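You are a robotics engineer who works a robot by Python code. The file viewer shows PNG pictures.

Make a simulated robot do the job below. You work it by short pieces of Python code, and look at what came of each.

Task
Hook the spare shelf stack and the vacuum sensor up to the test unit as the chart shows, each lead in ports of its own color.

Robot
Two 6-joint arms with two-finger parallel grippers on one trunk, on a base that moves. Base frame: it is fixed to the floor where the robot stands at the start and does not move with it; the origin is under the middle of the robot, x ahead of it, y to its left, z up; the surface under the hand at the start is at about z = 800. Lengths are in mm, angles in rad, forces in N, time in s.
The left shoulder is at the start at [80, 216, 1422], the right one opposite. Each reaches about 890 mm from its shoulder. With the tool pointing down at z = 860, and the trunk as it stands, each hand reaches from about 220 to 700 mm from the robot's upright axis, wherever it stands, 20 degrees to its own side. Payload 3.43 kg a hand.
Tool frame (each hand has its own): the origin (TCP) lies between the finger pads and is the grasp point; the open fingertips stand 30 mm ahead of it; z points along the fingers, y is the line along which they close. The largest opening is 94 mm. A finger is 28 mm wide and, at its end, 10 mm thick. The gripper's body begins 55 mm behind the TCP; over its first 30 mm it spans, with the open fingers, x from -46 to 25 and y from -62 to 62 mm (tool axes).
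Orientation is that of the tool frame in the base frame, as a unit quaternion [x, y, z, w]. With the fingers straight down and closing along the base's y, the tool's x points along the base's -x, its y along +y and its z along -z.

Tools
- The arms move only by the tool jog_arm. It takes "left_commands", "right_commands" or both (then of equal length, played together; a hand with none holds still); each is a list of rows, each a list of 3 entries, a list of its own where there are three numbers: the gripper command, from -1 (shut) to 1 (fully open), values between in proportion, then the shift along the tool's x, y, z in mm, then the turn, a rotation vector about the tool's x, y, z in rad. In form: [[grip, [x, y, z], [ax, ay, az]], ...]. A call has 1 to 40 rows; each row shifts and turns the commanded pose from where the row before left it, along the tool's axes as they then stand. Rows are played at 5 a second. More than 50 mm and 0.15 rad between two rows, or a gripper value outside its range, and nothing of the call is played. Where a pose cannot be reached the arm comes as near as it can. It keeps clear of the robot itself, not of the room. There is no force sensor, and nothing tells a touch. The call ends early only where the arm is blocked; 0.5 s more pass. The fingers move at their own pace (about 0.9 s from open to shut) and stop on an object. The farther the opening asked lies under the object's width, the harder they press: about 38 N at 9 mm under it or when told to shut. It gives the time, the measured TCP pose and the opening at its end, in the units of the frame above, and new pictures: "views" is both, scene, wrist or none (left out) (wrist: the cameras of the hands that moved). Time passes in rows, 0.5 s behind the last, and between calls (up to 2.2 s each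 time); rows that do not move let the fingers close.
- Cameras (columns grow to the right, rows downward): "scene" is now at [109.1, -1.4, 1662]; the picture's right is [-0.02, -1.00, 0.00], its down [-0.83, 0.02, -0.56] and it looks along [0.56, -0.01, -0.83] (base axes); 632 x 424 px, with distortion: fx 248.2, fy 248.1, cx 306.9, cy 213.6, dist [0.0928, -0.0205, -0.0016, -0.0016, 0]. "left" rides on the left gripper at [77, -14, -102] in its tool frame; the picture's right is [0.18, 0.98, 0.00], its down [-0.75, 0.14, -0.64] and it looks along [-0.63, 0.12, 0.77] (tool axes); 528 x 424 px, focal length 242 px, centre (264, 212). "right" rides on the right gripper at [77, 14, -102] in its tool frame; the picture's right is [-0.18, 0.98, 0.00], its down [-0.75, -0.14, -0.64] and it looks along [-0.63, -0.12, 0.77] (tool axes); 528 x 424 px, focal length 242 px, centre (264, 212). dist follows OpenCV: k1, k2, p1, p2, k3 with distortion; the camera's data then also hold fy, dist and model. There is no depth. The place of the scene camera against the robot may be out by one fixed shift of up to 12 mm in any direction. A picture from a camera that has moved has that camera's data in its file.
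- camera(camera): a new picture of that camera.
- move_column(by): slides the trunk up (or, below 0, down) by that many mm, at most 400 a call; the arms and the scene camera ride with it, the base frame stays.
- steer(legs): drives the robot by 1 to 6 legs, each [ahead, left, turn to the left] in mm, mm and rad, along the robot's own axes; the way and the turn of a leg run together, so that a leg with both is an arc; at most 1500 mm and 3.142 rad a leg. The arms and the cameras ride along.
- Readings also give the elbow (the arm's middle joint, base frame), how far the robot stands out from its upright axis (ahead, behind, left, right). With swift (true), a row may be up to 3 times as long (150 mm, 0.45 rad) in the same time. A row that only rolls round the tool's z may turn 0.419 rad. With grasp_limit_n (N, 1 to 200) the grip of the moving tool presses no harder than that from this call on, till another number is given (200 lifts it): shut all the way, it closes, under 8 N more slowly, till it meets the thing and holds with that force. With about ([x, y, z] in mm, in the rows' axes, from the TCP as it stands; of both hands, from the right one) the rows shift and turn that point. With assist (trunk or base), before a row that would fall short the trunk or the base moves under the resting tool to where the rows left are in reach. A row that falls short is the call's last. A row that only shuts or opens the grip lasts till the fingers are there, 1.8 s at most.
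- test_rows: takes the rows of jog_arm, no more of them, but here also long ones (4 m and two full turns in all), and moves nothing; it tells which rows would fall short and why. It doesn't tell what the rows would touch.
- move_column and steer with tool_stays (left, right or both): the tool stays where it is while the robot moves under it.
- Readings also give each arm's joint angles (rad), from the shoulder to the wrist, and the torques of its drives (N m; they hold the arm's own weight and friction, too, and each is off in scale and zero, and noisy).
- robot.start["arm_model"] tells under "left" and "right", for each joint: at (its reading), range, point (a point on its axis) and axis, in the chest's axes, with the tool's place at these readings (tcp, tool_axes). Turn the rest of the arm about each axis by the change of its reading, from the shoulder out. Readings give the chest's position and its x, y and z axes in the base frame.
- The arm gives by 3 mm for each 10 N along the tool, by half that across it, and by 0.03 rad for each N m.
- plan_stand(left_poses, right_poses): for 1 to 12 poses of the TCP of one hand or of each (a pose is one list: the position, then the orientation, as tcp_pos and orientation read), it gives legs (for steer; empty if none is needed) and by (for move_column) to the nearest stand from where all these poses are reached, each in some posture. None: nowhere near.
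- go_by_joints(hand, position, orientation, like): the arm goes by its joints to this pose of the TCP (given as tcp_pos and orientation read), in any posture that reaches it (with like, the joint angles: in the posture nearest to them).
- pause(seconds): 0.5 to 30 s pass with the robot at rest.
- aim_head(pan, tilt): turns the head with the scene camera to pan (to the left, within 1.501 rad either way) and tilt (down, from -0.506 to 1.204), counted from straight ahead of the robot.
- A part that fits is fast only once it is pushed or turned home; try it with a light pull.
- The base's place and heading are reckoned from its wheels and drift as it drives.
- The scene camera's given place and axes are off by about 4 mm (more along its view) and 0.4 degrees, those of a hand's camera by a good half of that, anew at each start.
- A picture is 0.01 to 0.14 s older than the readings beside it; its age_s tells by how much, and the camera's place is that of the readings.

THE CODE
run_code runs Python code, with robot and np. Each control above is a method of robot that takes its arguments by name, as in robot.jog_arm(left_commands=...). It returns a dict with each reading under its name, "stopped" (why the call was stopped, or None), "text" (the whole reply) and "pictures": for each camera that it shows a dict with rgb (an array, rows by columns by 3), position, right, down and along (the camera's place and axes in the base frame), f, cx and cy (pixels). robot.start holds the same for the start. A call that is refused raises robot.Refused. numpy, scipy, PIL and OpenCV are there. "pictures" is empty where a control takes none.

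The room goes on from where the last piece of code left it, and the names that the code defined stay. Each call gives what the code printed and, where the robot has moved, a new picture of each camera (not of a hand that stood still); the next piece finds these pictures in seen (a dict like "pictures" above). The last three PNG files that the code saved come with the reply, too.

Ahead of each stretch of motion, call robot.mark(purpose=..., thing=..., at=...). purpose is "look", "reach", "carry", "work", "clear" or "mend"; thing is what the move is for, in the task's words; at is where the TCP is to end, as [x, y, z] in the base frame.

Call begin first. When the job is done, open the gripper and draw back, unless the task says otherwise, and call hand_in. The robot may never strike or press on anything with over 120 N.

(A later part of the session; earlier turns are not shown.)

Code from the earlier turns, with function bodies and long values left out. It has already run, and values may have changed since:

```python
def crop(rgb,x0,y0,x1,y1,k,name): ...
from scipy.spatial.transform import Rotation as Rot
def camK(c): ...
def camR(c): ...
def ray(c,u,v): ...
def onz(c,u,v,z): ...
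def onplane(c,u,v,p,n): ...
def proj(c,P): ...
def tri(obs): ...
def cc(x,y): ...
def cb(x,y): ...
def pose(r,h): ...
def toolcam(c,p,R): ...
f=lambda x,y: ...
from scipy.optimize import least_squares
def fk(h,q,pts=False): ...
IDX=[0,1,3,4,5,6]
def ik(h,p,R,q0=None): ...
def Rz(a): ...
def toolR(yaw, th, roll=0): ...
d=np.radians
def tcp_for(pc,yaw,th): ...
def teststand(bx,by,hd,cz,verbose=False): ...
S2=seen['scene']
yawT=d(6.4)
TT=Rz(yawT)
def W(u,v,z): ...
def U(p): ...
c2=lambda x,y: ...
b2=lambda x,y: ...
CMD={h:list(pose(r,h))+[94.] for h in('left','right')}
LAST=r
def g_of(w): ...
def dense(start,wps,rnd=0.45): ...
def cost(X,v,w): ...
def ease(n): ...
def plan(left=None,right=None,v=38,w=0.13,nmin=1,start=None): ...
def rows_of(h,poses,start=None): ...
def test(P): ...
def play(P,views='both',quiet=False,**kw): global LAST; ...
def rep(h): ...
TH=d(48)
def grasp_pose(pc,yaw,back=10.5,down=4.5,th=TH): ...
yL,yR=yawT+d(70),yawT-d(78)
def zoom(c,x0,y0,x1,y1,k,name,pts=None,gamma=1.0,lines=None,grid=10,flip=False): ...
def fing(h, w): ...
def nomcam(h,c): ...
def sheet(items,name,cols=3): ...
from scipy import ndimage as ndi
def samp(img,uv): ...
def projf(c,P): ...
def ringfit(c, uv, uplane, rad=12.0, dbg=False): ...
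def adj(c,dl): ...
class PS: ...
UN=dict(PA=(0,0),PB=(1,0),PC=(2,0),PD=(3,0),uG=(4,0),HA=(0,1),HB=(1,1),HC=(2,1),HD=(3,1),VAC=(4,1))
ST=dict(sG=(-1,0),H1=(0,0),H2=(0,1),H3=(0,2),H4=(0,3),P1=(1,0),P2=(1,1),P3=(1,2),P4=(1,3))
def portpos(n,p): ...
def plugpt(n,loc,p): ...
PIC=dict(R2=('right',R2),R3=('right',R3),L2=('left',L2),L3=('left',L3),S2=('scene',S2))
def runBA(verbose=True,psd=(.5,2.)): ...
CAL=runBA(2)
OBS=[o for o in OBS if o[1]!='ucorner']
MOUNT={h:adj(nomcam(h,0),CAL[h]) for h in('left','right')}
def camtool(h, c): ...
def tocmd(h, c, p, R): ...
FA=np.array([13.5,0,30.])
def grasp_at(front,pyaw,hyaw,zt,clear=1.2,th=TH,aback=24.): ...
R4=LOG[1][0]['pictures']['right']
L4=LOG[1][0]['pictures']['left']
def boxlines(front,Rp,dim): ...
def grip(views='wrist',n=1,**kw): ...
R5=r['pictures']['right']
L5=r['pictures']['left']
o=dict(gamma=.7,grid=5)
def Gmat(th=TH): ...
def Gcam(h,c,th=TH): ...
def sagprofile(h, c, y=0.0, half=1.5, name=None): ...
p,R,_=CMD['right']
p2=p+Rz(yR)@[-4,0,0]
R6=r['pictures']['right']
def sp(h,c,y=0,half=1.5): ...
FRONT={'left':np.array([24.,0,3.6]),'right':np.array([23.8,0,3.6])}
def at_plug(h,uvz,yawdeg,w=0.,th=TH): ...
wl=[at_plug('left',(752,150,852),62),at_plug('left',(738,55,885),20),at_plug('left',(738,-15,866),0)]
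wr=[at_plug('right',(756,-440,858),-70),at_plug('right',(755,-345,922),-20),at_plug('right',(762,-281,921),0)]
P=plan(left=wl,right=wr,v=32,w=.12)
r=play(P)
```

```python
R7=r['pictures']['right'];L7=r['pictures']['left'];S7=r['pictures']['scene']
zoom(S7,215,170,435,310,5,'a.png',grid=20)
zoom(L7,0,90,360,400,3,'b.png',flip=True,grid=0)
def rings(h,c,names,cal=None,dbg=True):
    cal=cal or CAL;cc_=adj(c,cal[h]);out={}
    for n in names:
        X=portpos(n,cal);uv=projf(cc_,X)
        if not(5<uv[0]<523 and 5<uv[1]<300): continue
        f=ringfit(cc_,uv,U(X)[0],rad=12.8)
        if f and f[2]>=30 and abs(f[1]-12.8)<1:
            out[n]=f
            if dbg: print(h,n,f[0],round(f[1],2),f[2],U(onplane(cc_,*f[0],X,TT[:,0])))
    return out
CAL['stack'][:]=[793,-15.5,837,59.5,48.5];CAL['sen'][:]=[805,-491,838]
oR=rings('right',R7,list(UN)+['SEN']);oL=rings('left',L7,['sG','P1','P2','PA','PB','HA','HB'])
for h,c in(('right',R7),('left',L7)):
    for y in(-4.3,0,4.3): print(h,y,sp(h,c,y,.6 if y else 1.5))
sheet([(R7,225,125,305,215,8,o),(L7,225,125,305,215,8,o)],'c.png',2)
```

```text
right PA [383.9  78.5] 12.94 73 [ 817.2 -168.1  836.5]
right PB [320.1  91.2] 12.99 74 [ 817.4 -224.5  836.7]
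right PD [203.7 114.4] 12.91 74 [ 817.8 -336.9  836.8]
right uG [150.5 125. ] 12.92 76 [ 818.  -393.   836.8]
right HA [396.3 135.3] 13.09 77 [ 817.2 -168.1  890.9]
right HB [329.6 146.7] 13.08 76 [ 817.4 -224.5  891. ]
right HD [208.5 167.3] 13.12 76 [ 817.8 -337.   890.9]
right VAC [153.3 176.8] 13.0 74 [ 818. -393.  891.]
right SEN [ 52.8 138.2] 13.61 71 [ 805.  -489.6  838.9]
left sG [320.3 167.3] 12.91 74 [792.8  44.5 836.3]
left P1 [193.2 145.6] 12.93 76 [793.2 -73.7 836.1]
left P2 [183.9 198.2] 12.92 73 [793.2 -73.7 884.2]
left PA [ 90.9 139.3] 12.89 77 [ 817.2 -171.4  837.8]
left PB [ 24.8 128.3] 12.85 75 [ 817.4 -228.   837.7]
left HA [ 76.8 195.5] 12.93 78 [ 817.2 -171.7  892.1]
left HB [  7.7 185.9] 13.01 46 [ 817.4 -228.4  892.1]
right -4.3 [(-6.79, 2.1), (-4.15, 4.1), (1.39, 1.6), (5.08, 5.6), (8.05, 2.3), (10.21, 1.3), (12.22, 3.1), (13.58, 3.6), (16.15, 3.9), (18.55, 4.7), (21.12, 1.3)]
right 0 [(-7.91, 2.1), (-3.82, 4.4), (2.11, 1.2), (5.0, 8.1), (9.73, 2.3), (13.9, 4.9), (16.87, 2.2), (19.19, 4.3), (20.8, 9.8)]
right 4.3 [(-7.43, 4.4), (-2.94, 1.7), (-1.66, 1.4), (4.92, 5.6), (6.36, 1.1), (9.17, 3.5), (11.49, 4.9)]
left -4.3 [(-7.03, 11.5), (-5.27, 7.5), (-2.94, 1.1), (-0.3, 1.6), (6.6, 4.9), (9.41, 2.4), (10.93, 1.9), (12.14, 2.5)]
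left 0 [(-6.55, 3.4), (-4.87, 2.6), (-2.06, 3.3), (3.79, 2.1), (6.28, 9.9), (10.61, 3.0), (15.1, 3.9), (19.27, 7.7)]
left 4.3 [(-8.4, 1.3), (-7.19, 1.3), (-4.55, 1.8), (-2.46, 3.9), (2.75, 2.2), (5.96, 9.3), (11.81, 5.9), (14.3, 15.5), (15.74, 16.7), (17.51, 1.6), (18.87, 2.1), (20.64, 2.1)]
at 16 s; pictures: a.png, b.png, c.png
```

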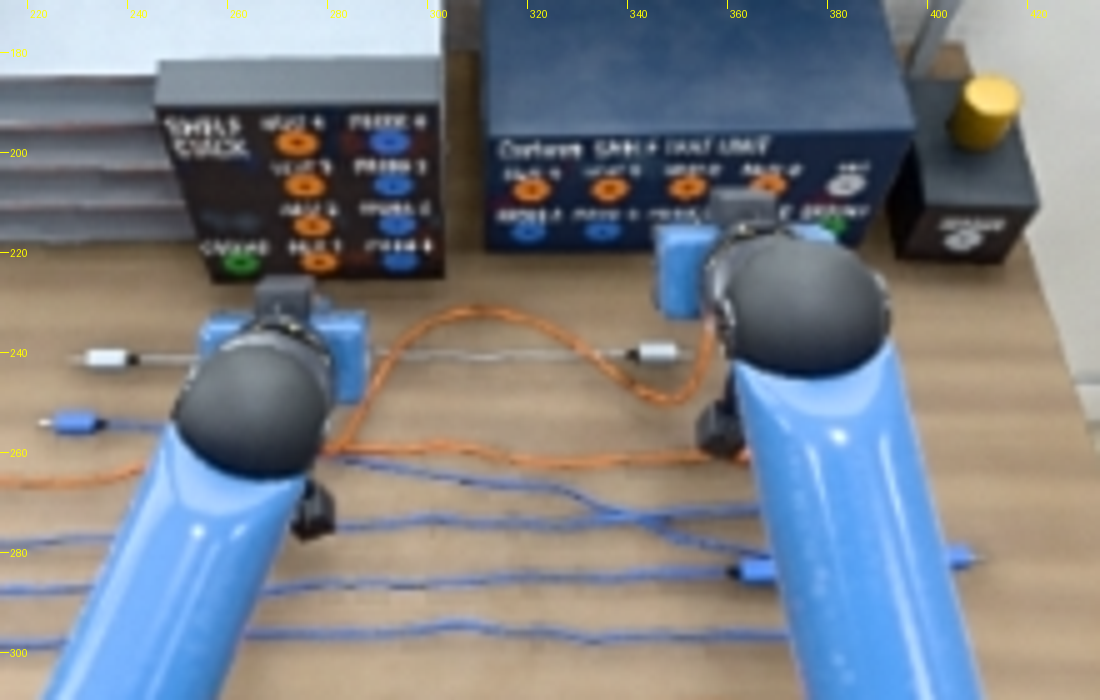

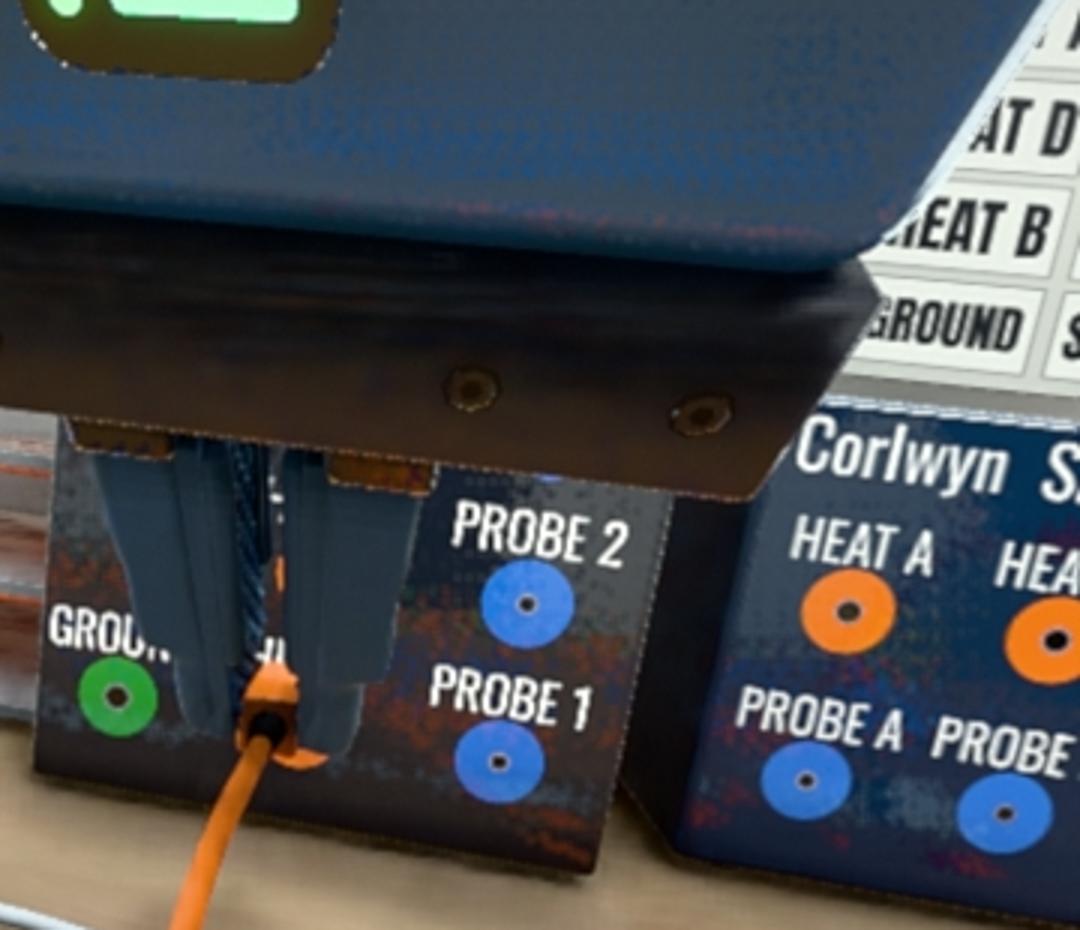

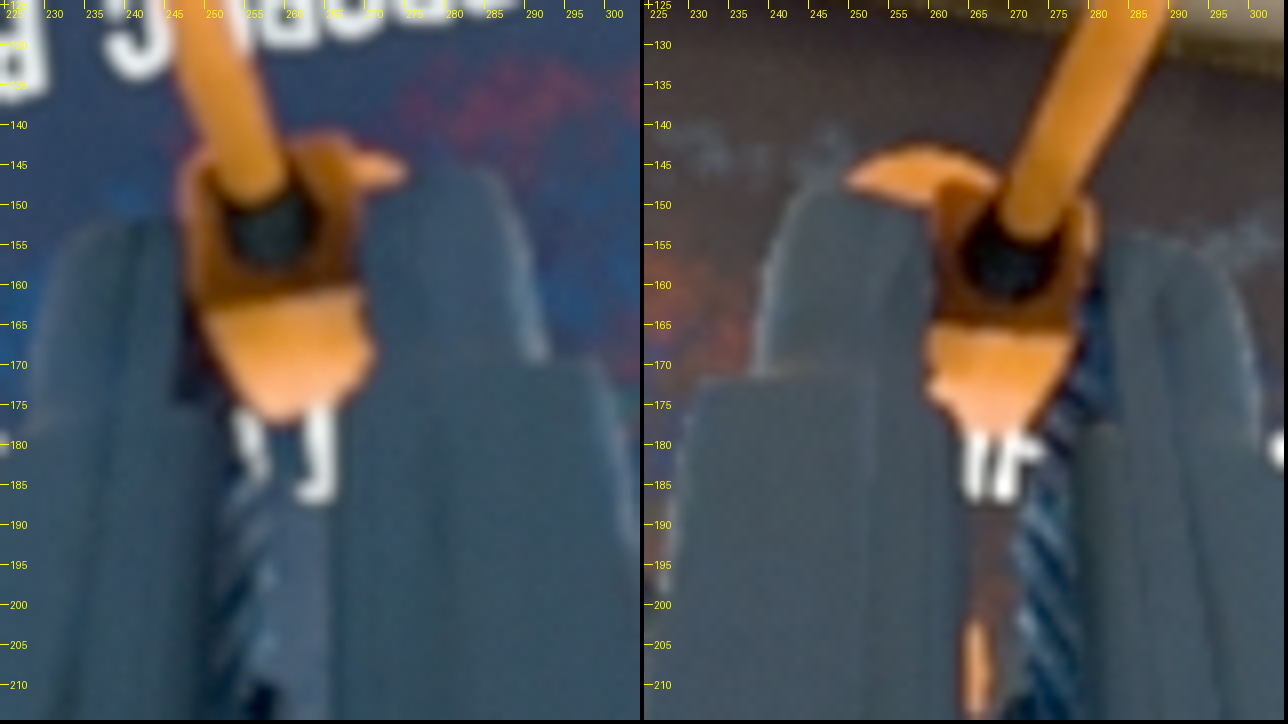

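```python
def addpic(k,h,c,ob):
    PIC[k]=(h,c)
    for n,f in ob.items(): OBS.append((k,n,f[0][0],f[0][1],.15 if f[2]>60 else .3))
addpic('R7','right',R7,oR);addpic('L7','left',L7,oL)
PIC['R4']=('right',R4);PIC['L4']=('left',L4)
OBS+=[('R4',('o1R',(-1,-1,1)),252.8,162.8,.4),('R4',('o1R',(-1,1,1)),273.2,161.2,.4),('R4',('o1R',(0,-1,1)),252,177.3,.5),('R4',('o1R',(0,1,1)),269,175.6,.5),('R4','uG',396,181,.5),
('L4',('o1L',(-1,-1,1)),257.5,164.3,.4),('L4',('o1L',(-1,1,1)),276.3,165,.5),('L4',('o1L',(0,1,1)),282.8,178.5,.6),('L4',('o1L',(-1,1,0)),278.8,145.5,.7),('L4','sG',-16.7,86.3,2)]
CAL=runBA(2,psd=(1.,2.5))
MOUNT={h:adj(nomcam(h,0),CAL[h]) for h in('left','right')}
```

```text
left [-1.95, 0.18, 1.9, 0.7, 0.95, -0.95] +- [0.4, 0.8, 0.6, 2.9, 2.5, 1.8]
right [0.93, 0.75, 3.54, -1.58, 0.73, -0.21] +- [0.4, 0.8, 0.6, 2.2, 2.4, 1.6]
scene [0.14, 2.76, 11.53, -1.98, -3.48, 1.8] +- [4.0, 4.9, 2.5, 5.4, 4.5, 3.3]
R2 [-0.09, 0.16, 0.94, 0.43, 1.44, 0.05] +- [0.7, 0.7, 0.8, 2.1, 2.0, 1.8]
R3 [-1.4, -0.16, -0.44, -0.1, -0.59, 0.41] +- [0.7, 0.5, 0.6, 1.9, 2.2, 1.9]
L2 [0.02, -0.01, -0.0, -0.18, -0.01, 0.11] +- [0.9, 0.8, 0.9, 2.3, 2.2, 2.2]
L3 [-0.16, 0.15, 0.04, -0.61, -0.18, -0.35] +- [0.7, 0.7, 0.9, 2.2, 2.1, 2.2]
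S2 [0.0, 0.04, 0.1, -0.19, -0.33, 0.17] +- [1.0, 1.0, 1.0, 2.4, 2.4, 2.4]
R7 [-0.01, 0.63, -0.39, -0.6, -2.63, 0.19] +- [0.6, 0.6, 0.7, 2.0, 2.0, 1.5]
L7 [0.16, 0.16, 0.25, 1.08, 0.93, -0.55] +- [0.7, 0.6, 0.8, 2.1, 2.1, 1.9]
R4 [0.68, 0.38, 0.62, -0.97, 0.85, -0.96] +- [0.7, 0.6, 0.7, 2.3, 2.4, 2.4]
L4 [0.32, -0.36, 0.22, -0.19, 0.12, 0.5] +- [0.7, 0.6, 0.8, 2.3, 2.4, 2.5]
unit [816.19, -169.63, 837.81, 55.9, 53.92] +- [0.8, 0.6, 0.9, 0.1, 0.1]
stack [792.86, -14.14, 835.81, 58.82, 47.9] +- [1.2, 0.6, 1.0, 0.3, 0.3]
sen [803.06, -488.8, 840.23] +- [0.9, 0.9, 1.0]
psi [3.8] +- [2.3]
zt [800.77] +- [1.0]
dim [26.73, 11.4, 10.65] +- [0.2, 0.1, 0.3]
o1R [766.4, -455.27, -1.56] +- [0.7, 0.8, 0.0]
o1L [763.47, 171.6, 1.57] +- [0.7, 0.9, 0.0]
o2L [646.27, 296.57, 1.51] +- [0.9, 0.9, 0.0]
wRtip [730.0, -286.0] +- [30.0, 30.0]
wLtip [729.63, 167.18] +- [0.8, 1.1]
b1tip [680.87, 181.28] +- [0.9, 1.1]
ucorner [824.0, -430.0] +- [30.0, 30.0]
fin [13.17, 30.3, -14.1, 29.75, 1.21] +- [0.7, 0.7, 0.9, 0.8, 0.2]
rms 0.49624794898777974 []
fing [-0.1  0.   0.3 -0.  -0.2 -0.6  0.7  0.9  0.2 -0.4 -0.  -0.6 -0.   0.6 -0.1  0.  -0.3  0.2  0.5  0.4 -0.3  0.1  0.   0.1 -0.2 -0.3 -0.3 -1. ]
at 16 s; pictures: none, as the robot has not moved
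```

```python
DIM=np.array([26.8,11.4,11.0])
def edge_on(img,p0,p1,rng=2.5,n=7,pol=None):
    # mean offset (px, along the normal) of the strongest colour step near the segment p0-p1
    t=(p1-p0)/np.linalg.norm(p1-p0);nr=np.array([-t[1],t[0]]);s=np.arange(-rng-1.5,rng+1.51,.1)
    pts=p0+np.linspace(0,1,n)[:,None]*(p1-p0)
    I=samp(img,pts[:,None]+s[None,:,None]*nr).mean(0)
    G=ndi.gaussian_filter1d(I,5,axis=0,order=1)*10
    g=np.linalg.norm(G,axis=1);g[:15]=0;g[-15:]=0;i=g.argmax()
    return s[i],g[i],(p0+p1)/2+s[i]*nr,nr
def inhand(h,c,prior=(23.8,3.5),psd=(1.2,.6,.012),dbg=True):
    g=Gcam(h,c);L,Wd,H=DIM;sg=1 if h=='right' else -1
    def pts(x):
        Rp=Rot.from_euler('y',-x[2]).as_matrix();F=np.array([x[0],0,x[1]])
        return [[F+Rp@[-L,y,H/2] for y in(-3.8,3.8)],[F+Rp@[0,y,H/2] for y in(-2.5-sg*1.3,2.5-sg*1.3)]],F,Rp
    x=np.array([*prior,0.]);x0=x.copy()
    for it in range(2):
        E=[edge_on(c['rgb'],*projf(g,np.array(e)),rng=3 if it==0 else 1.5) for e in pts(x)[0]]
        def res(x):
            o=[(projf(g,np.mean(e,0))-m[2])@m[3]/s for e,m,s in zip(pts(x)[0],E,(.25,.45))]
            return np.r_[o,(x-x0)/psd]
        s=least_squares(res,x);x=s.x
    _,F,Rp=pts(x)
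    if dbg: print(h,'front',F,'pitch deg',round(np.degrees(x[2]),1),'edges',[round(m[1]) for m in E],'res',s.fun[:2])
    ang=np.linspace(0,2*np.pi,25)
    ln=[projf(g,l) for l in boxlines(F,Rp,DIM)]+[projf(g,F+np.c_[np.full(25,-L),3.3*np.cos(ang),3.3*np.sin(ang)]@Rp.T)]
    return F,x[2],ln
def locate(h,c,names,dbg=True):
    ob=rings(h,c,names,dbg=False);c0=adj(c,CAL[h])
    # start from the commanded orientation, which is steadier than one reading
    def res(x):
        cc_=adj(c0,x);return np.r_[np.concatenate([(projf(cc_,portpos(n,CAL))-f[0])/(.15 if f[2]>60 else .3) for n,f in ob.items()]+[[]]),x/[1.5,1.5,1.2,2.5,2.5,2.5]]
    s=least_squares(res,np.zeros(6),loss='soft_l1',f_scale=2);cc_=adj(c0,s.x)
    if dbg: print(h,'rings',list(ob),'corr',s.x,'res',s.fun[:-6])
    return cc_,ob
def plugworld(h,cc_,F,pitch,th=TH):
    p,R=camtool(h,cc_);RG=R@Gmat(th);return p+R@FA+RG@F,RG@Rot.from_euler('y',-pitch).as_matrix()
def nrm(): return Rz(yawT+CAL['psi'][0]*1e-3)
PIN=dict(H=9.5,P=14.,s=30.,u=30.,V=14.,S=14.)
HOLD={}
def aim(h,c,port,names,gap,show=None,**kw):
    F,pt,ln=inhand(h,c,**kw);HOLD[h]=(F,pt)
    cc_,ob=locate(h,c,names);pf,Rp=plugworld(h,cc_,F,pt);pin=PIN[port[0]]
    N=nrm();X=portpos(port,CAL);tip=pf+Rp[:,0]*pin
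    err=Rot.from_matrix(N.T@Rp).as_rotvec()
    print('   tip from port',N.T@(tip-X),'plug turn deg',np.degrees(err))
    dR=N@Rp.T;p0,R0_=camtool(h,cc_)
    tipd=X-N[:,0]*gap;pn=tipd+dR@(p0-tip)
    return (CMD[h][0]+pn-p0,dR@CMD[h][1],0.),ln,N.T@(tip-X)
tl,l1,_=aim('left',L7,'H1',['sG','P1','P2'],7);tr,l2,_=aim('right',R7,'HC',list(UN),7)
sheet([(R7,235,130,290,190,10,dict(lines=l2,gamma=.7)),(L7,240,130,295,190,10,dict(lines=l1,gamma=.7))],'a.png',2)
N=nrm()
P=plan(left=[(tl[0]-N[:,0]*15+[0,0,3],tl[1],0),tl],right=[(tr[0]-N[:,0]*15+[0,0,3],tr[1],0),tr],v=18)
r=play(P)
```

```text
left front [24.   0.   3.1] pitch deg -1.9 edges [67, 31] res [-1.2  2.9]
left rings ['sG', 'P1', 'P2'] corr [ 0.3 -0.1  0.2 -0.   0.3 -0.4] res [-0.  -0.2  0.2  0.1 -0.2  0.1]
   tip from port [-44.2   1.5  28.6] plug turn deg [-0.1  1.9 -0.2]
right front [23.6  0.   3.4] pitch deg 0.1 edges [54, 42] res [0. 0.]
right rings ['PA', 'PB', 'PD', 'uG', 'HA', 'HB', 'HD', 'VAC'] corr [-0.3  0.7 -0.3 -0.4 -1.7  0.3] res [ 0.   0.2  0.2 -0.2 -0.  -0.2 -0.1  0.2 -0.3  0.1  0.3 -0.3  0.1  0.3 -0.2 -0.1]
   tip from port [-45.    1.9  27.9] plug turn deg [-0.   0.2 -0.3]
7 left t 17.1 uvz [741.4 -16.9 862.6] meas-cmd [ 1.2 -0.3 -1.1] mrad [-2.1  0.7 -0.8] w 10.7 tq [-0.58, 10.23, -0.26, 6.52, -0.38, 0.93, 0.11] chest 1386.6
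7 right t 17.1 uvz [ 766.7 -282.6  918.4] meas-cmd [ 0.6  0.4 -2.2] mrad [-1.  -0.7  0.5] w 10.9 tq [0.04, 13.73, 0.17, 6.66, -0.06, 1.17, -0.06] chest 1386.6
at 17 s; pictures: scene, right, left, a.png
```

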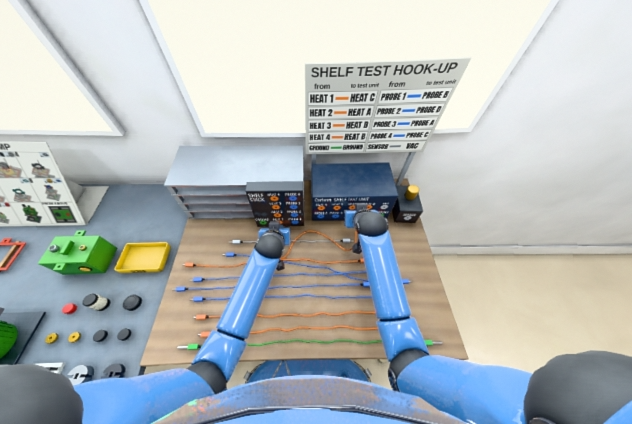

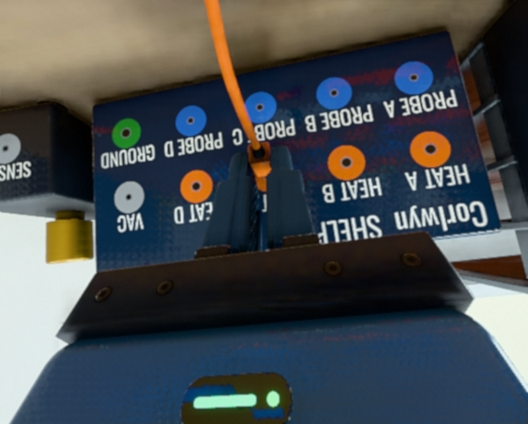

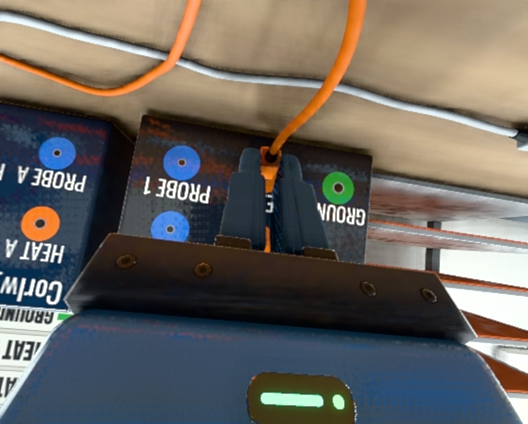

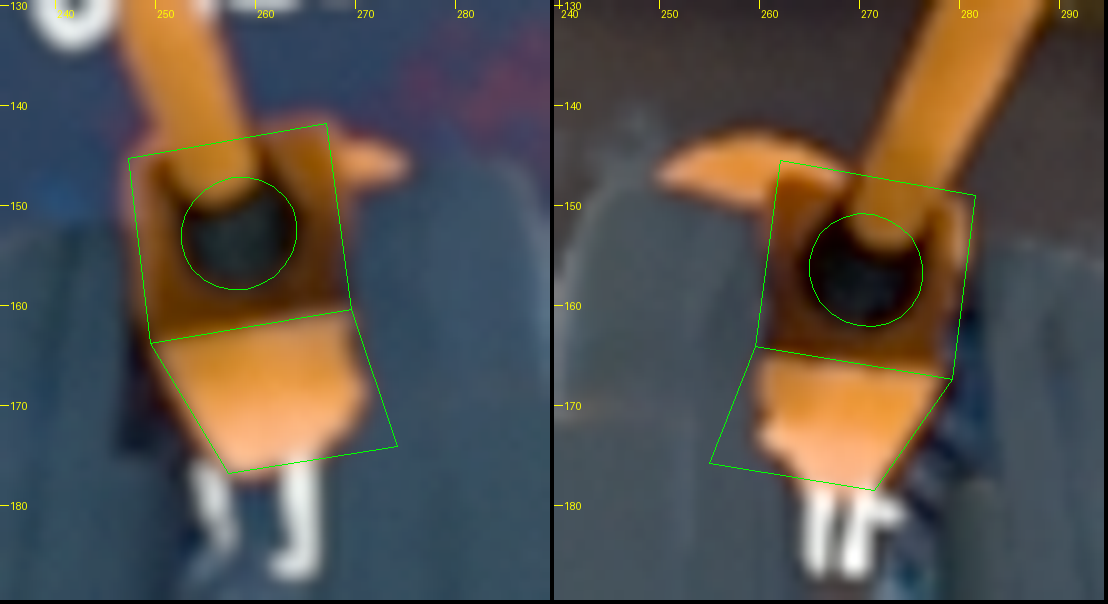

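```python
R8=r['pictures']['right'];L8=r['pictures']['left']
def show_aim(h,c,port,names,F,pt):
    cc_,ob=locate(h,c,names);pf,Rp=plugworld(h,cc_,F,pt);pin=PIN[port[0]]
    N=nrm();X=portpos(port,CAL);tip=pf+Rp[:,0]*pin
    print('   tip from port',N.T@(tip-X),'plug turn deg',np.degrees(Rot.from_matrix(N.T@Rp).as_rotvec()))
    a=np.linspace(0,2*np.pi,40)
    ln=[projf(cc_,l) for l in boxlines(pf,Rp,DIM)]+[projf(cc_,X+np.c_[0*a,r_*np.cos(a),r_*np.sin(a)]@N.T) for r_ in(3,12.85)]
    return cc_,N.T@(tip-X),ln
cl,el,l1=show_aim('left',L8,'H1',['sG','P1','P2'],*HOLD['left']);cr,er,l2=show_aim('right',R8,'HC',list(UN),*HOLD['right'])
sheet([(R8,235,135,290,200,9,dict(lines=l2,gamma=.8)),(L8,240,135,295,200,9,dict(lines=l1,gamma=.8)),(R8,235,135,290,200,9,dict(gamma=.8)),(L8,240,135,295,200,9,dict(gamma=.8))],'a.png',2)
```

```text
left rings ['sG', 'P1', 'P2'] corr [ 1.  -0.8  0.7  0.2  0.5 -0.1] res [-0.1 -0.2  0.4  0.  -0.4  0.2]
   tip from port [-6.  -0.8 -0.1] plug turn deg [-0.   0.  -0.1]
right rings ['PA', 'PB', 'PD', 'uG', 'HA', 'HB', 'HD', 'VAC'] corr [-0.5  1.3 -0.7 -0.5 -1.4 -1.1] res [-0.  -0.1  0.1  0.   0.1  0.1 -0.2 -0.1 -0.2 -0.   0.2 -0.1  0.   0.3 -0.1 -0. ]
   tip from port [-6.8 -0.4 -0.1] plug turn deg [-0.  -0.2  0.1]
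at 17 s; pictures: a.png
```

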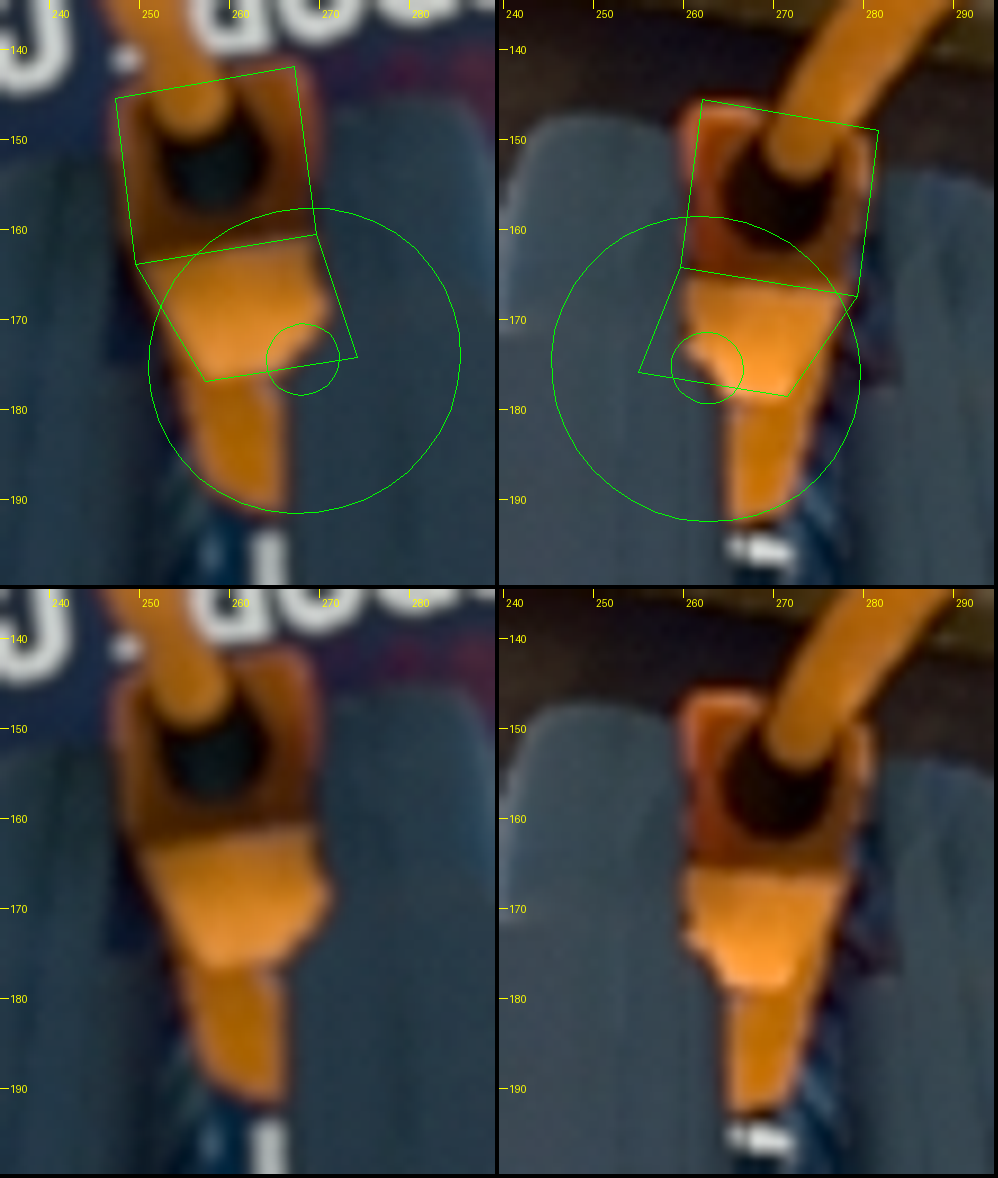

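```python
def jac(h,r):
    q=np.array(r[h+'_joint angles']);p,R=fk(h,q);tip=p+R@FA;J=[]
    for i in IDX:
        q2=q.copy();q2[i]+=1e-4;p2,R2_=fk(h,q2);J.append((p2+R2_@FA-tip)/1e-4/1000)
    return np.array(J)@np.array(r['chest axes'])@TT   # 6x3, table axes
def force(h,r,r0):
    dt=(np.array(r[h+'_joint torques'])-np.array(r0[h+'_joint torques']))[IDX]
    w=1/np.array([.5,.8,.4,.15,.15,.15]);J=jac(h,r)
    return np.linalg.lstsq(J*w[:,None],dt*w,rcond=None)[0]
def shift(views='wrist',n=3,**kw):
    P={}
    for h,wps in kw.items():
        p,R,g=CMD[h];P[h]=[(p+nrm()@np.array(w,float),R,g) for w in wps]
    return play(P,views=views)
r8=LAST
robot.mark(purpose='work',thing='plug the first orange lead into HEAT 1 and HEAT C',at=(CMD['left'][0]+N[:,0]*16).round().tolist())
r=shift(left=[(2,1,.1),(5,1,.1),(7.5,1,.1),(9.5,1,.1)],right=[(2.5,.4,.1),(5.5,.4,.1),(8,.4,.1),(10.3,.4,.1)])
for h in('left','right'): print(h,'force',force(h,r,r8))
R9=r['pictures']['right'];L9=r['pictures']['left']
cl,el,l1=show_aim('left',L9,'H1',['sG','P1','P2'],*HOLD['left']);cr,er,l2=show_aim('right',R9,'HC',list(UN),*HOLD['right'])
sheet([(R9,235,135,290,200,9,dict(lines=l2,gamma=.8)),(L9,240,135,295,200,9,dict(lines=l1,gamma=.8))],'a.png',2)
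```

```text
8 left t 18.2 uvz [748.2 -14.1 863.4] meas-cmd [-1.6  1.4 -0.4] mrad [ 0.2  9.5 -0.1] w 10.7 tq [-0.65, 13.13, -0.22, 7.41, -0.2, 1.82, 0.02] chest 1386.7
8 right t 18.2 uvz [ 776.1 -282.7  920. ] meas-cmd [-0.3 -0.1 -0.7] mrad [-1.6  2.   2.3] w 10.9 tq [-0.35, 15.49, 0.08, 7.2, -0.12, 1.25, -0.03] chest 1386.7
left force [ 4.7 -1.9 -0.3]
right force [-0.3  0.1  1.5]
left rings ['sG', 'P1', 'P2'] corr [ 0.7  0.2 -1.1 -0.1  0.6  0.5] res [ 0.2  0.1 -0.2  0.2  0.  -0.5]
   tip from port [-0.   1.1  0.1] plug turn deg [0.2 0.2 0.1]
right rings ['PA', 'PB', 'PD', 'uG', 'HA', 'HB', 'HD', 'VAC'] corr [-1.3  0.4  0.9 -0.8 -0.5 -0.3] res [-0.1 -0.1 -0.1  0.3  0.1  0.  -0.  -0.1  0.  -0.2  0.   0.1 -0.1  0.1  0.1 -0.1]
   tip from port [ 2.4 -0.1 -0. ] plug turn deg [-0.1 -0.1  0.1]
at 18 s; pictures: scene, right, left, a.png
```

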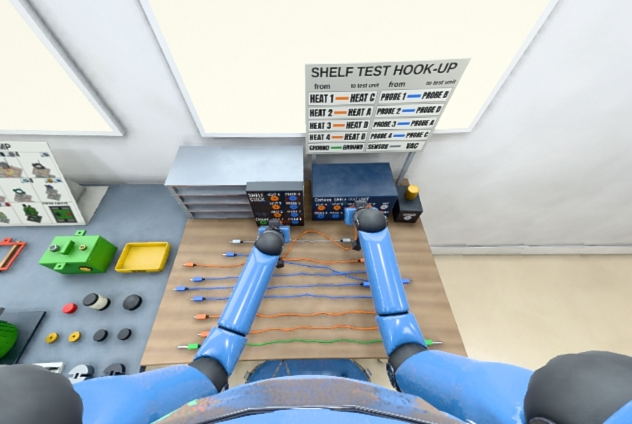

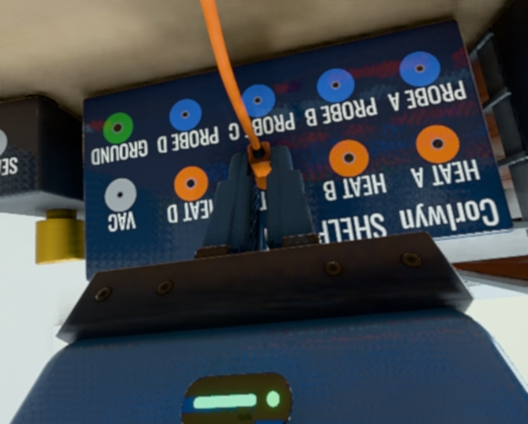

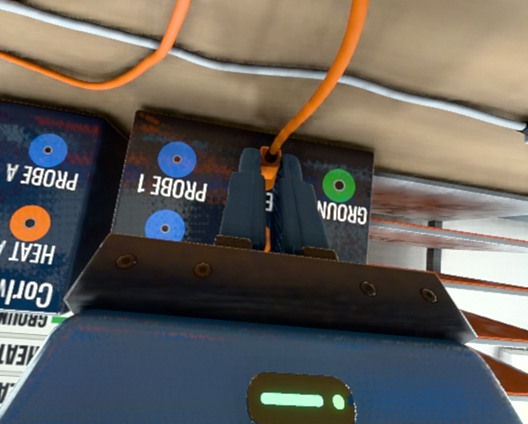

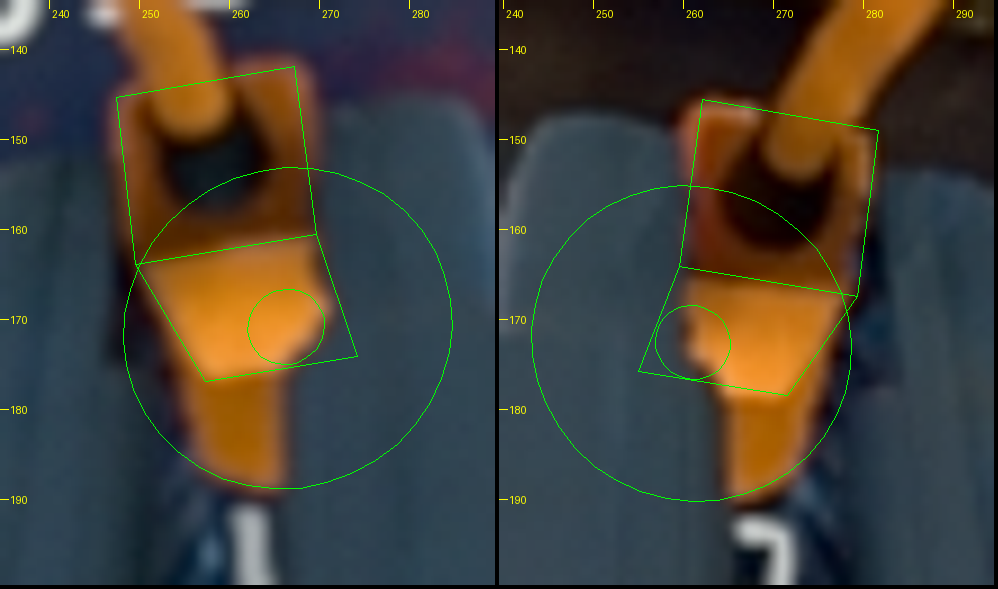

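```python
def plugfit(h,c,prior=(23.8,3.5),dim=None,dbg=True,x0=None,th=TH):
    g=Gcam(h,c,th);L,Wd,H=dim if dim is not None else DIM;sg=1 if h=='right' else -1;w=Wd/2;t=H/2
    E=[]  # (p0,p1,sigma) short pieces of visible edges in the plug frame
    for y in(-3.3,0,3.3): E.append(([-L,y-1.2,t],[-L,y+1.2,t],.3))
    for y in(-1.3,-3.5): E.append(([0,sg*y-.9,t],[0,sg*y+.9,t],.4))
    for x in(-6,-12,-18): E.append(([x-2.5,-sg*w,t],[x+2.5,-sg*w,t],.6))
    for a in np.radians([0,30,60,90,120,150,180]):
        E.append(([-L,BR*np.cos(a-.2),BR*np.sin(a-.2)],[-L,BR*np.cos(a+.2),BR*np.sin(a+.2)],.6))
    def T_(x): return np.array(x[:3]),Rot.from_euler('xyz',[x[3],-x[4],x[5]]).as_matrix()
    pr=np.array([prior[0],0,prior[1],0,0,0]);sd=np.array([1.2,.5,.7,.08,.025,.012]);x=pr.copy() if x0 is None else x0.copy()
    for it in range(3):
        F,Rp=T_(x);M=[edge_on(c['rgb'],*projf(g,F+np.array(e[:2])@Rp.T),rng=(2.2,1.3,1.)[it],n=5) for e in E]
        def res(x):
            F,Rp=T_(x)
            return np.r_[[(projf(g,F+Rp@np.mean(e[:2],0))-m[2])@m[3]/e[2]*min(1,m[1]/12) for e,m in zip(E,M)],(x-pr)/sd]
        s=least_squares(res,x,loss='soft_l1',f_scale=1.5);x=s.x
    F,Rp=T_(x)
    if dbg: print(h,'front',np.round(F,2).tolist(),'roll,pitch,yaw',np.degrees(x[3:]),'res',s.fun[:-6],'grad',[int(m[1]) for m in M])
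    a=np.linspace(0,2*np.pi,25)
    return F,Rp,[projf(g,l) for l in boxlines(F,Rp,(L,Wd,H))]+[projf(g,F+np.c_[np.full(25,-L),BR*np.cos(a),BR*np.sin(a)]@Rp.T)]
BR=3.5
its=[]
for h,c in(('left',L5),('left',L8),('left',L9),('right',R8),('right',R9)):
    F,Rp,ln=plugfit(h,c);print('   tip in hand',np.round(F+Rp[:,0]*9.5,2).tolist())
    its.append((c,240,138,288,186,9,dict(lines=ln,gamma=.8)))
its.append((L9,240,138,288,186,9,dict(gamma=.8)))
sheet(its,'a.png',3)
print(HOLD['left'],HOLD['left'][0]+Rot.from_euler('y',-HOLD['left'][1]).as_matrix()[:,0]*9.5)
```

```text
left front [23.86, 0.16, 4.08] roll,pitch,yaw [-1.2 -0.9  0.7] res [-0.1 -0.3 -0.8  0.3  0.1  1.7  1.7 -0.3  0.  -0.7 -0.9 -0.9 -0.5  0.1  0.7] grad [132, 130, 101, 39, 10, 92, 133, 117, 30, 31, 28, 22, 23, 29, 31]
   tip in hand [33.36, 0.28, 3.94]
left front [24.05, 0.04, 4.0] roll,pitch,yaw [-5.5 -0.5  0.5] res [-0.1 -0.7  0.3  0.2 -0.1  1.8  0.6 -1.1  0.4 -0.3 -0.3 -0.3 -0.2  0.2  0.5] grad [44, 55, 40, 70, 50, 51, 63, 73, 32, 30, 31, 27, 24, 30, 33]
   tip in hand [33.54, 0.13, 3.92]
left front [23.98, 0.02, 3.96] roll,pitch,yaw [-4.8 -0.8  0.5] res [-0.3 -0.4 -0.1 -0.   0.2  1.7  0.5 -0.8  0.4 -0.3 -0.5 -0.6 -0.3 -0.   0.8] grad [40, 46, 31, 66, 54, 46, 60, 67, 29, 29, 32, 26, 23, 23, 28]
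   tip in hand [33.48, 0.11, 3.83]
right front [23.36, -0.16, 3.41] roll,pitch,yaw [ 0.1  0.  -0.1] res [-0.5  0.1 -0.   0.2 -0.  -0.2 -0.5 -0.5  0.5  0.  -0.3 -0.4 -0.5 -0.2  0.1] grad [29, 42, 39, 45, 38, 55, 57, 52, 24, 20, 13, 12, 13, 19, 24]
   tip in hand [32.86, -0.18, 3.42]
right front [23.33, -0.18, 3.42] roll,pitch,yaw [-0.7  0.1 -0.3] res [-0.9  0.4  0.   0.2  0.  -0.5 -0.5 -0.5  0.5  0.1 -0.2 -0.  -0.7 -0.3  0.1] grad [35, 41, 42, 55, 49, 60, 62, 57, 27, 23, 18, 16, 17, 22, 29]
   tip in hand [32.83, -0.23, 3.44]
(array([24. ,  0. ,  3.1]), np.float64(-0.032316924189157215)) [33.5  0.   2.8]
at 18 s; pictures: a.png
```

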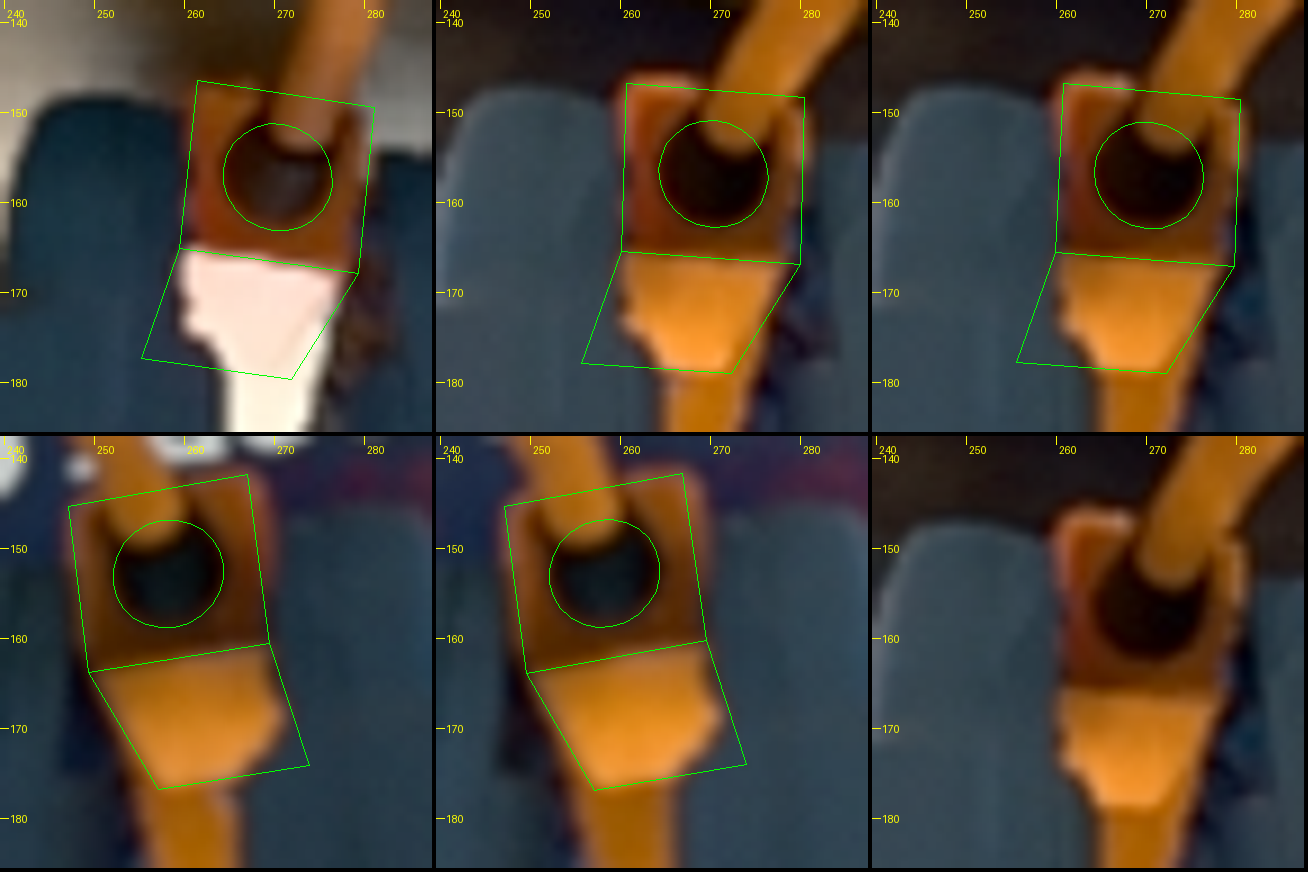

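```python
def state(h,c,port,names,fit=None,dbg=True,**kw):
    F,Rh,ln=fit if fit is not None else plugfit(h,c,dbg=dbg,**kw)
    cc_,ob=locate(h,c,names,dbg=dbg);p,R=camtool(h,cc_);RG=R@Gmat()
    pf=p+R@FA+RG@F;Rp=RG@Rh;N=nrm();X=portpos(port,CAL);tip=pf+Rp[:,0]*PIN[port[0]]
    e=N.T@(tip-X);ax=N.T@Rp[:,0]
    print('  ',h,port,'TIP',np.round(e,2).tolist(),'face gap',round(-(N.T@(pf-X))[0],2),'yaw,pitch deg',np.degrees([ax[1],ax[2]]),'nrings',len(ob))
    return dict(e=e,ax=Rp[:,0],tip=tip,p=p,ln=ln,cam=cc_,fit=(F,Rh,ln),X=X,gap=-(N.T@(pf-X))[0])
def target(h,s,depth,turn=True):
    N=nrm();dR=Rot.from_rotvec(np.cross(s['ax'],N[:,0])*(1 if turn else 0)).as_matrix()
    pn=s['X']+N[:,0]*depth+dR@(s['p']-s['tip'])
    return (CMD[h][0]+pn-s['p'],dR@CMD[h][1],CMD[h][2])
r9=r;cmd9={h:list(CMD[h]) for h in CMD}
p,R,g=CMD['left'];dR=Rot.from_rotvec(N[:,1]*d(1.3)).as_matrix();tipv=R@FA+R@Gmat()@[33.5,0,3.8]
pn=p+N@[-5.5,-.4,-1.1]+tipv-dR@tipv
P={'left':[(p+N@[-3,0,0],R,0),(p+N@[-5.5,0,0],R,0),(pn,dR@R,0),(pn,dR@R,0)]}
p,R,g=CMD['right'];P['right']=[(p+N@[x,0,0],R,0) for x in(3,6,8.5,10.5)]
r=play(P,views='wrist')
for h in('left','right'): print(h,'force',force(h,r,r8))
sl=state('left',r['pictures']['left'],'H1',['sG','P1','P2']);sr=state('right',r['pictures']['right'],'HC',list(UN))
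```

```text
9 left t 19.5 uvz [745.5 -15.8 864.3] meas-cmd [0.6 0.1 0.6] mrad [ 3.3 -0.7  5.1] w 10.7 tq [-0.07, 9.94, -0.08, 6.81, -0.4, 0.99, 0.09] chest 1386.7
9 right t 19.5 uvz [ 784.3 -282.7  919. ] meas-cmd [-2.6 -0.1 -1.7] mrad [-4.2 10.3 -1. ] w 10.9 tq [0.17, 19.59, 0.09, 7.11, -0.19, 2.81, -0.06] chest 1386.7
left force [-0.1  0.4  0.5]
right force [11.2  0.5 -2.1]
left front [23.94, 0.06, 3.93] roll,pitch,yaw [-3.9 -1.   0.6] res [-0.3 -0.3 -0.4 -0.1  0.4  1.7  1.  -0.8  0.2 -0.5 -0.8 -0.7 -0.3 -0.   0.5] grad [38, 49, 34, 67, 55, 47, 66, 69, 29, 30, 31, 28, 26, 30, 30]
left rings ['sG', 'P1', 'P2'] corr [ 0.5 -0.2  0.5 -0.1 -0.2  1.7] res [-0.2  0.2  0.2 -0.3 -0.1  0.3]
   left H1 TIP [-3.2, 0.13, 0.71] face gap 12.7 yaw,pitch deg [ 0.8 -0.3] nrings 3
right front [23.34, -0.18, 3.45] roll,pitch,yaw [-0.9  0.2 -0.2] res [-0.9  0.4  0.1  0.1  0.1 -0.5 -0.5 -0.5  0.5  0.2 -0.  -0.4 -0.6 -0.2  0.1] grad [30, 36, 38, 55, 49, 55, 56, 49, 26, 22, 17, 15, 16, 20, 27]
right rings ['PA', 'PB', 'PC', 'PD', 'uG', 'HA', 'HB', 'HD', 'VAC'] corr [-0.9  0.3  0.1 -0.6 -0.3  1. ] res [ 0.1  0.1 -0.   0.2  0.1 -0.1  0.1  0.   0.  -0.   0.   0.1 -0.1 -0.4 -0.3  0.1  0.   0. ]
   right HC TIP [9.42, -0.33, -0.01] face gap 0.08 yaw,pitch deg [-0.2 -0.1] nrings 9
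at 19 s; pictures: scene, right
```

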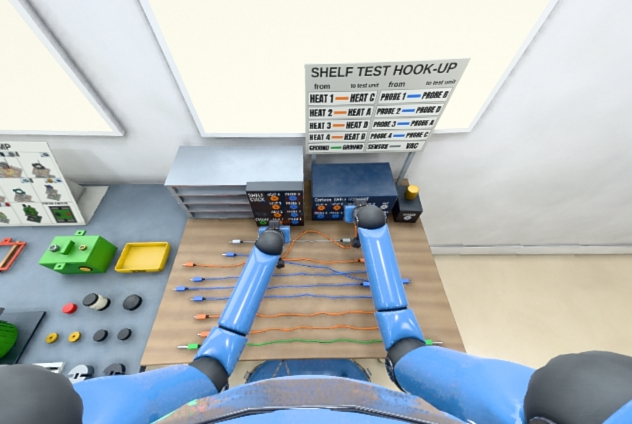

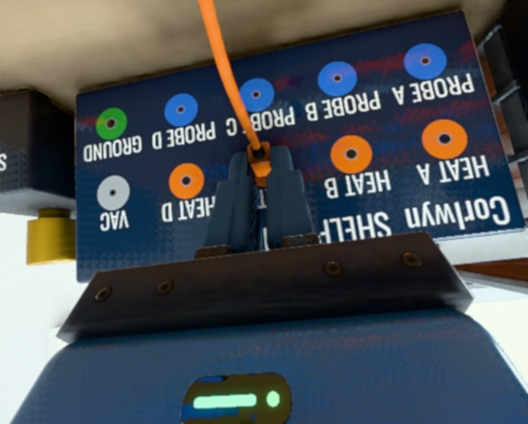

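```python
r10=r
r=shift(left=[(1,-.1,-.9),(2.5,-.1,-.9),(4.5,-.1,-.8),(6.7,-.1,-.8)],right=[(-2,0,0),(-4,0,0),(-5,0,0),(-6,0,0)])
for h in('left','right'): print(h,'force',force(h,r,r8))
sl=state('left',r['pictures']['left'],'H1',['sG','P1','P2']);sr=state('right',r['pictures']['right'],'HC',list(UN))
```

```text
10 left t 20.6 uvz [750.2 -15.2 862.8] meas-cmd [-1.4  0.7 -0.1] mrad [2.8 3.8 6.9] w 10.7 tq [0.41, 13.41, -0.14, 6.73, -0.32, 1.65, 0.0] chest 1386.4
10 right t 20.6 uvz [ 784.  -282.8  918.5] meas-cmd [ 3.1 -0.2 -2.2] mrad [-1.7 -0.6  2.3] w 10.9 tq [-0.32, 12.4, 0.05, 7.12, -0.02, 0.37, -0.04] chest 1386.4
left force [ 6.2 -0.7 -2.3]
right force [-6.7 -0.2  3.1]
left front [24.01, 0.09, 4.43] roll,pitch,yaw [-3.2  0.1  0.6] res [-0.4 -0.2 -0.3  0.1 -0.2  1.7  0.7 -0.3  0.4 -0.6 -1.  -0.7 -0.4 -0.1  0.8] grad [37, 44, 33, 55, 50, 49, 62, 70, 28, 25, 26, 25, 20, 19, 25]
left rings ['sG', 'P1', 'P2'] corr [ 1.2  0.6  1.3 -0.4  0.6  0.4] res [-0.1  0.1 -0.   0.   0.2 -0.2]
   left H1 TIP [1.33, 1.0, 0.94] face gap 8.17 yaw,pitch deg [0.9 0.4] nrings 3
right front [23.36, -0.16, 3.45] roll,pitch,yaw [-1.2  0.2 -0.2] res [-0.9  0.4 -0.   0.1  0.1 -0.3 -0.3 -0.5  0.5  0.  -0.2 -0.2 -0.9 -0.4  0.3] grad [34, 37, 39, 59, 53, 60, 62, 54, 28, 24, 18, 16, 16, 21, 28]
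right rings ['PA', 'PB', 'PC', 'PD', 'uG', 'HA', 'HB', 'HD', 'VAC'] corr [-1.   1.   0.7 -0.4  0.6 -0.5] res [ 0.2 -0.1 -0.1  0.3 -0.  -0.   0.   0.1  0.  -0.1 -0.1 -0.  -0.1 -0.2 -0.1  0.2  0.1 -0. ]
   right HC TIP [9.42, -0.31, 0.1] face gap 0.08 yaw,pitch deg [-0.1  0.6] nrings 9
at 21 s; pictures: scene, left
```

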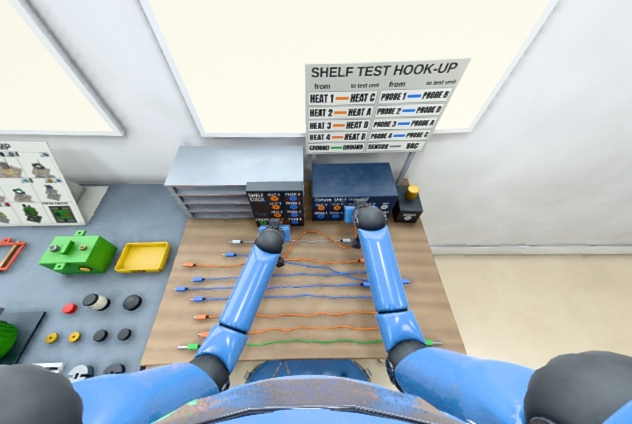

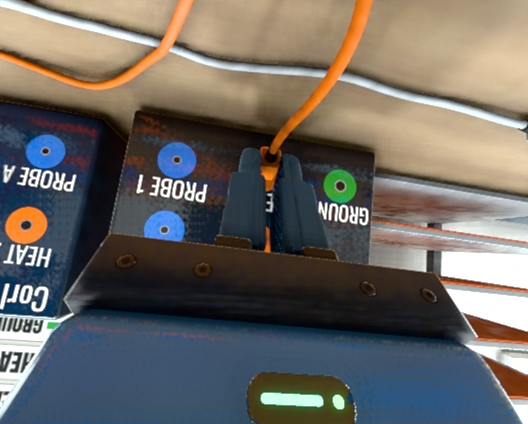

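```python
L11=r['pictures']['left'];r11=r
def ringlines(cc_,names,rads=(12.85,)):
    a=np.linspace(0,2*np.pi,60);N=nrm()
    return [projf(cc_,portpos(n,CAL)+np.c_[0*a,r_*np.cos(a),r_*np.sin(a)]@N.T) for n in names for r_ in rads]
c7,_=locate('left',L7,['sG','P1','P2'])
sheet([(L7,235,135,285,165,18,dict(lines=ringlines(c7,['H1']),grid=5)),(L7,235,135,285,165,18,dict(grid=5))],'a.png',1)
zoom(L11,150,135,370,250,6,'b.png',lines=ringlines(sl['cam'],['H1','sG','P1','P2','H2'],(12.85,3)))
Sc=adj(S2,CAL['scene'])
for n in ST:
    X=portpos(n,CAL);f=ringfit(Sc,projf(Sc,X),U(X)[0],rad=12.8)
    if f: print(n,U(onplane(Sc,*f[0],X,TT[:,0]))-U(X),f[1:],)
```

```text
left rings ['sG', 'P1', 'P2'] corr [ 0.3 -0.1  0.2 -0.   0.3 -0.4] res [-0.  -0.2  0.2  0.1 -0.2  0.1]
sG [-0.  -0.   0.4] (np.float64(12.921261555103527), np.int64(12))
H1 [ 0.  -0.1  0. ] (np.float64(12.662880025926894), np.int64(42))
H2 [0.  0.1 0.2] (np.float64(12.877594363586825), np.int64(42))
H3 [0.  0.1 0.7] (np.float64(12.677555727185364), np.int64(63))
H4 [ 0.  -0.1 -0.3] (np.float64(12.66216399822928), np.int64(74))
P2 [ 0.  -0.7  0.2] (np.float64(13.052813335740757), np.int64(35))
P3 [ 0.  -0.6  0.1] (np.float64(12.567734819579663), np.int64(67))
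P4 [ 0.  -0.6 -0.1] (np.float64(12.554747591493022), np.int64(55))
at 21 s; pictures: a.png, b.png
```

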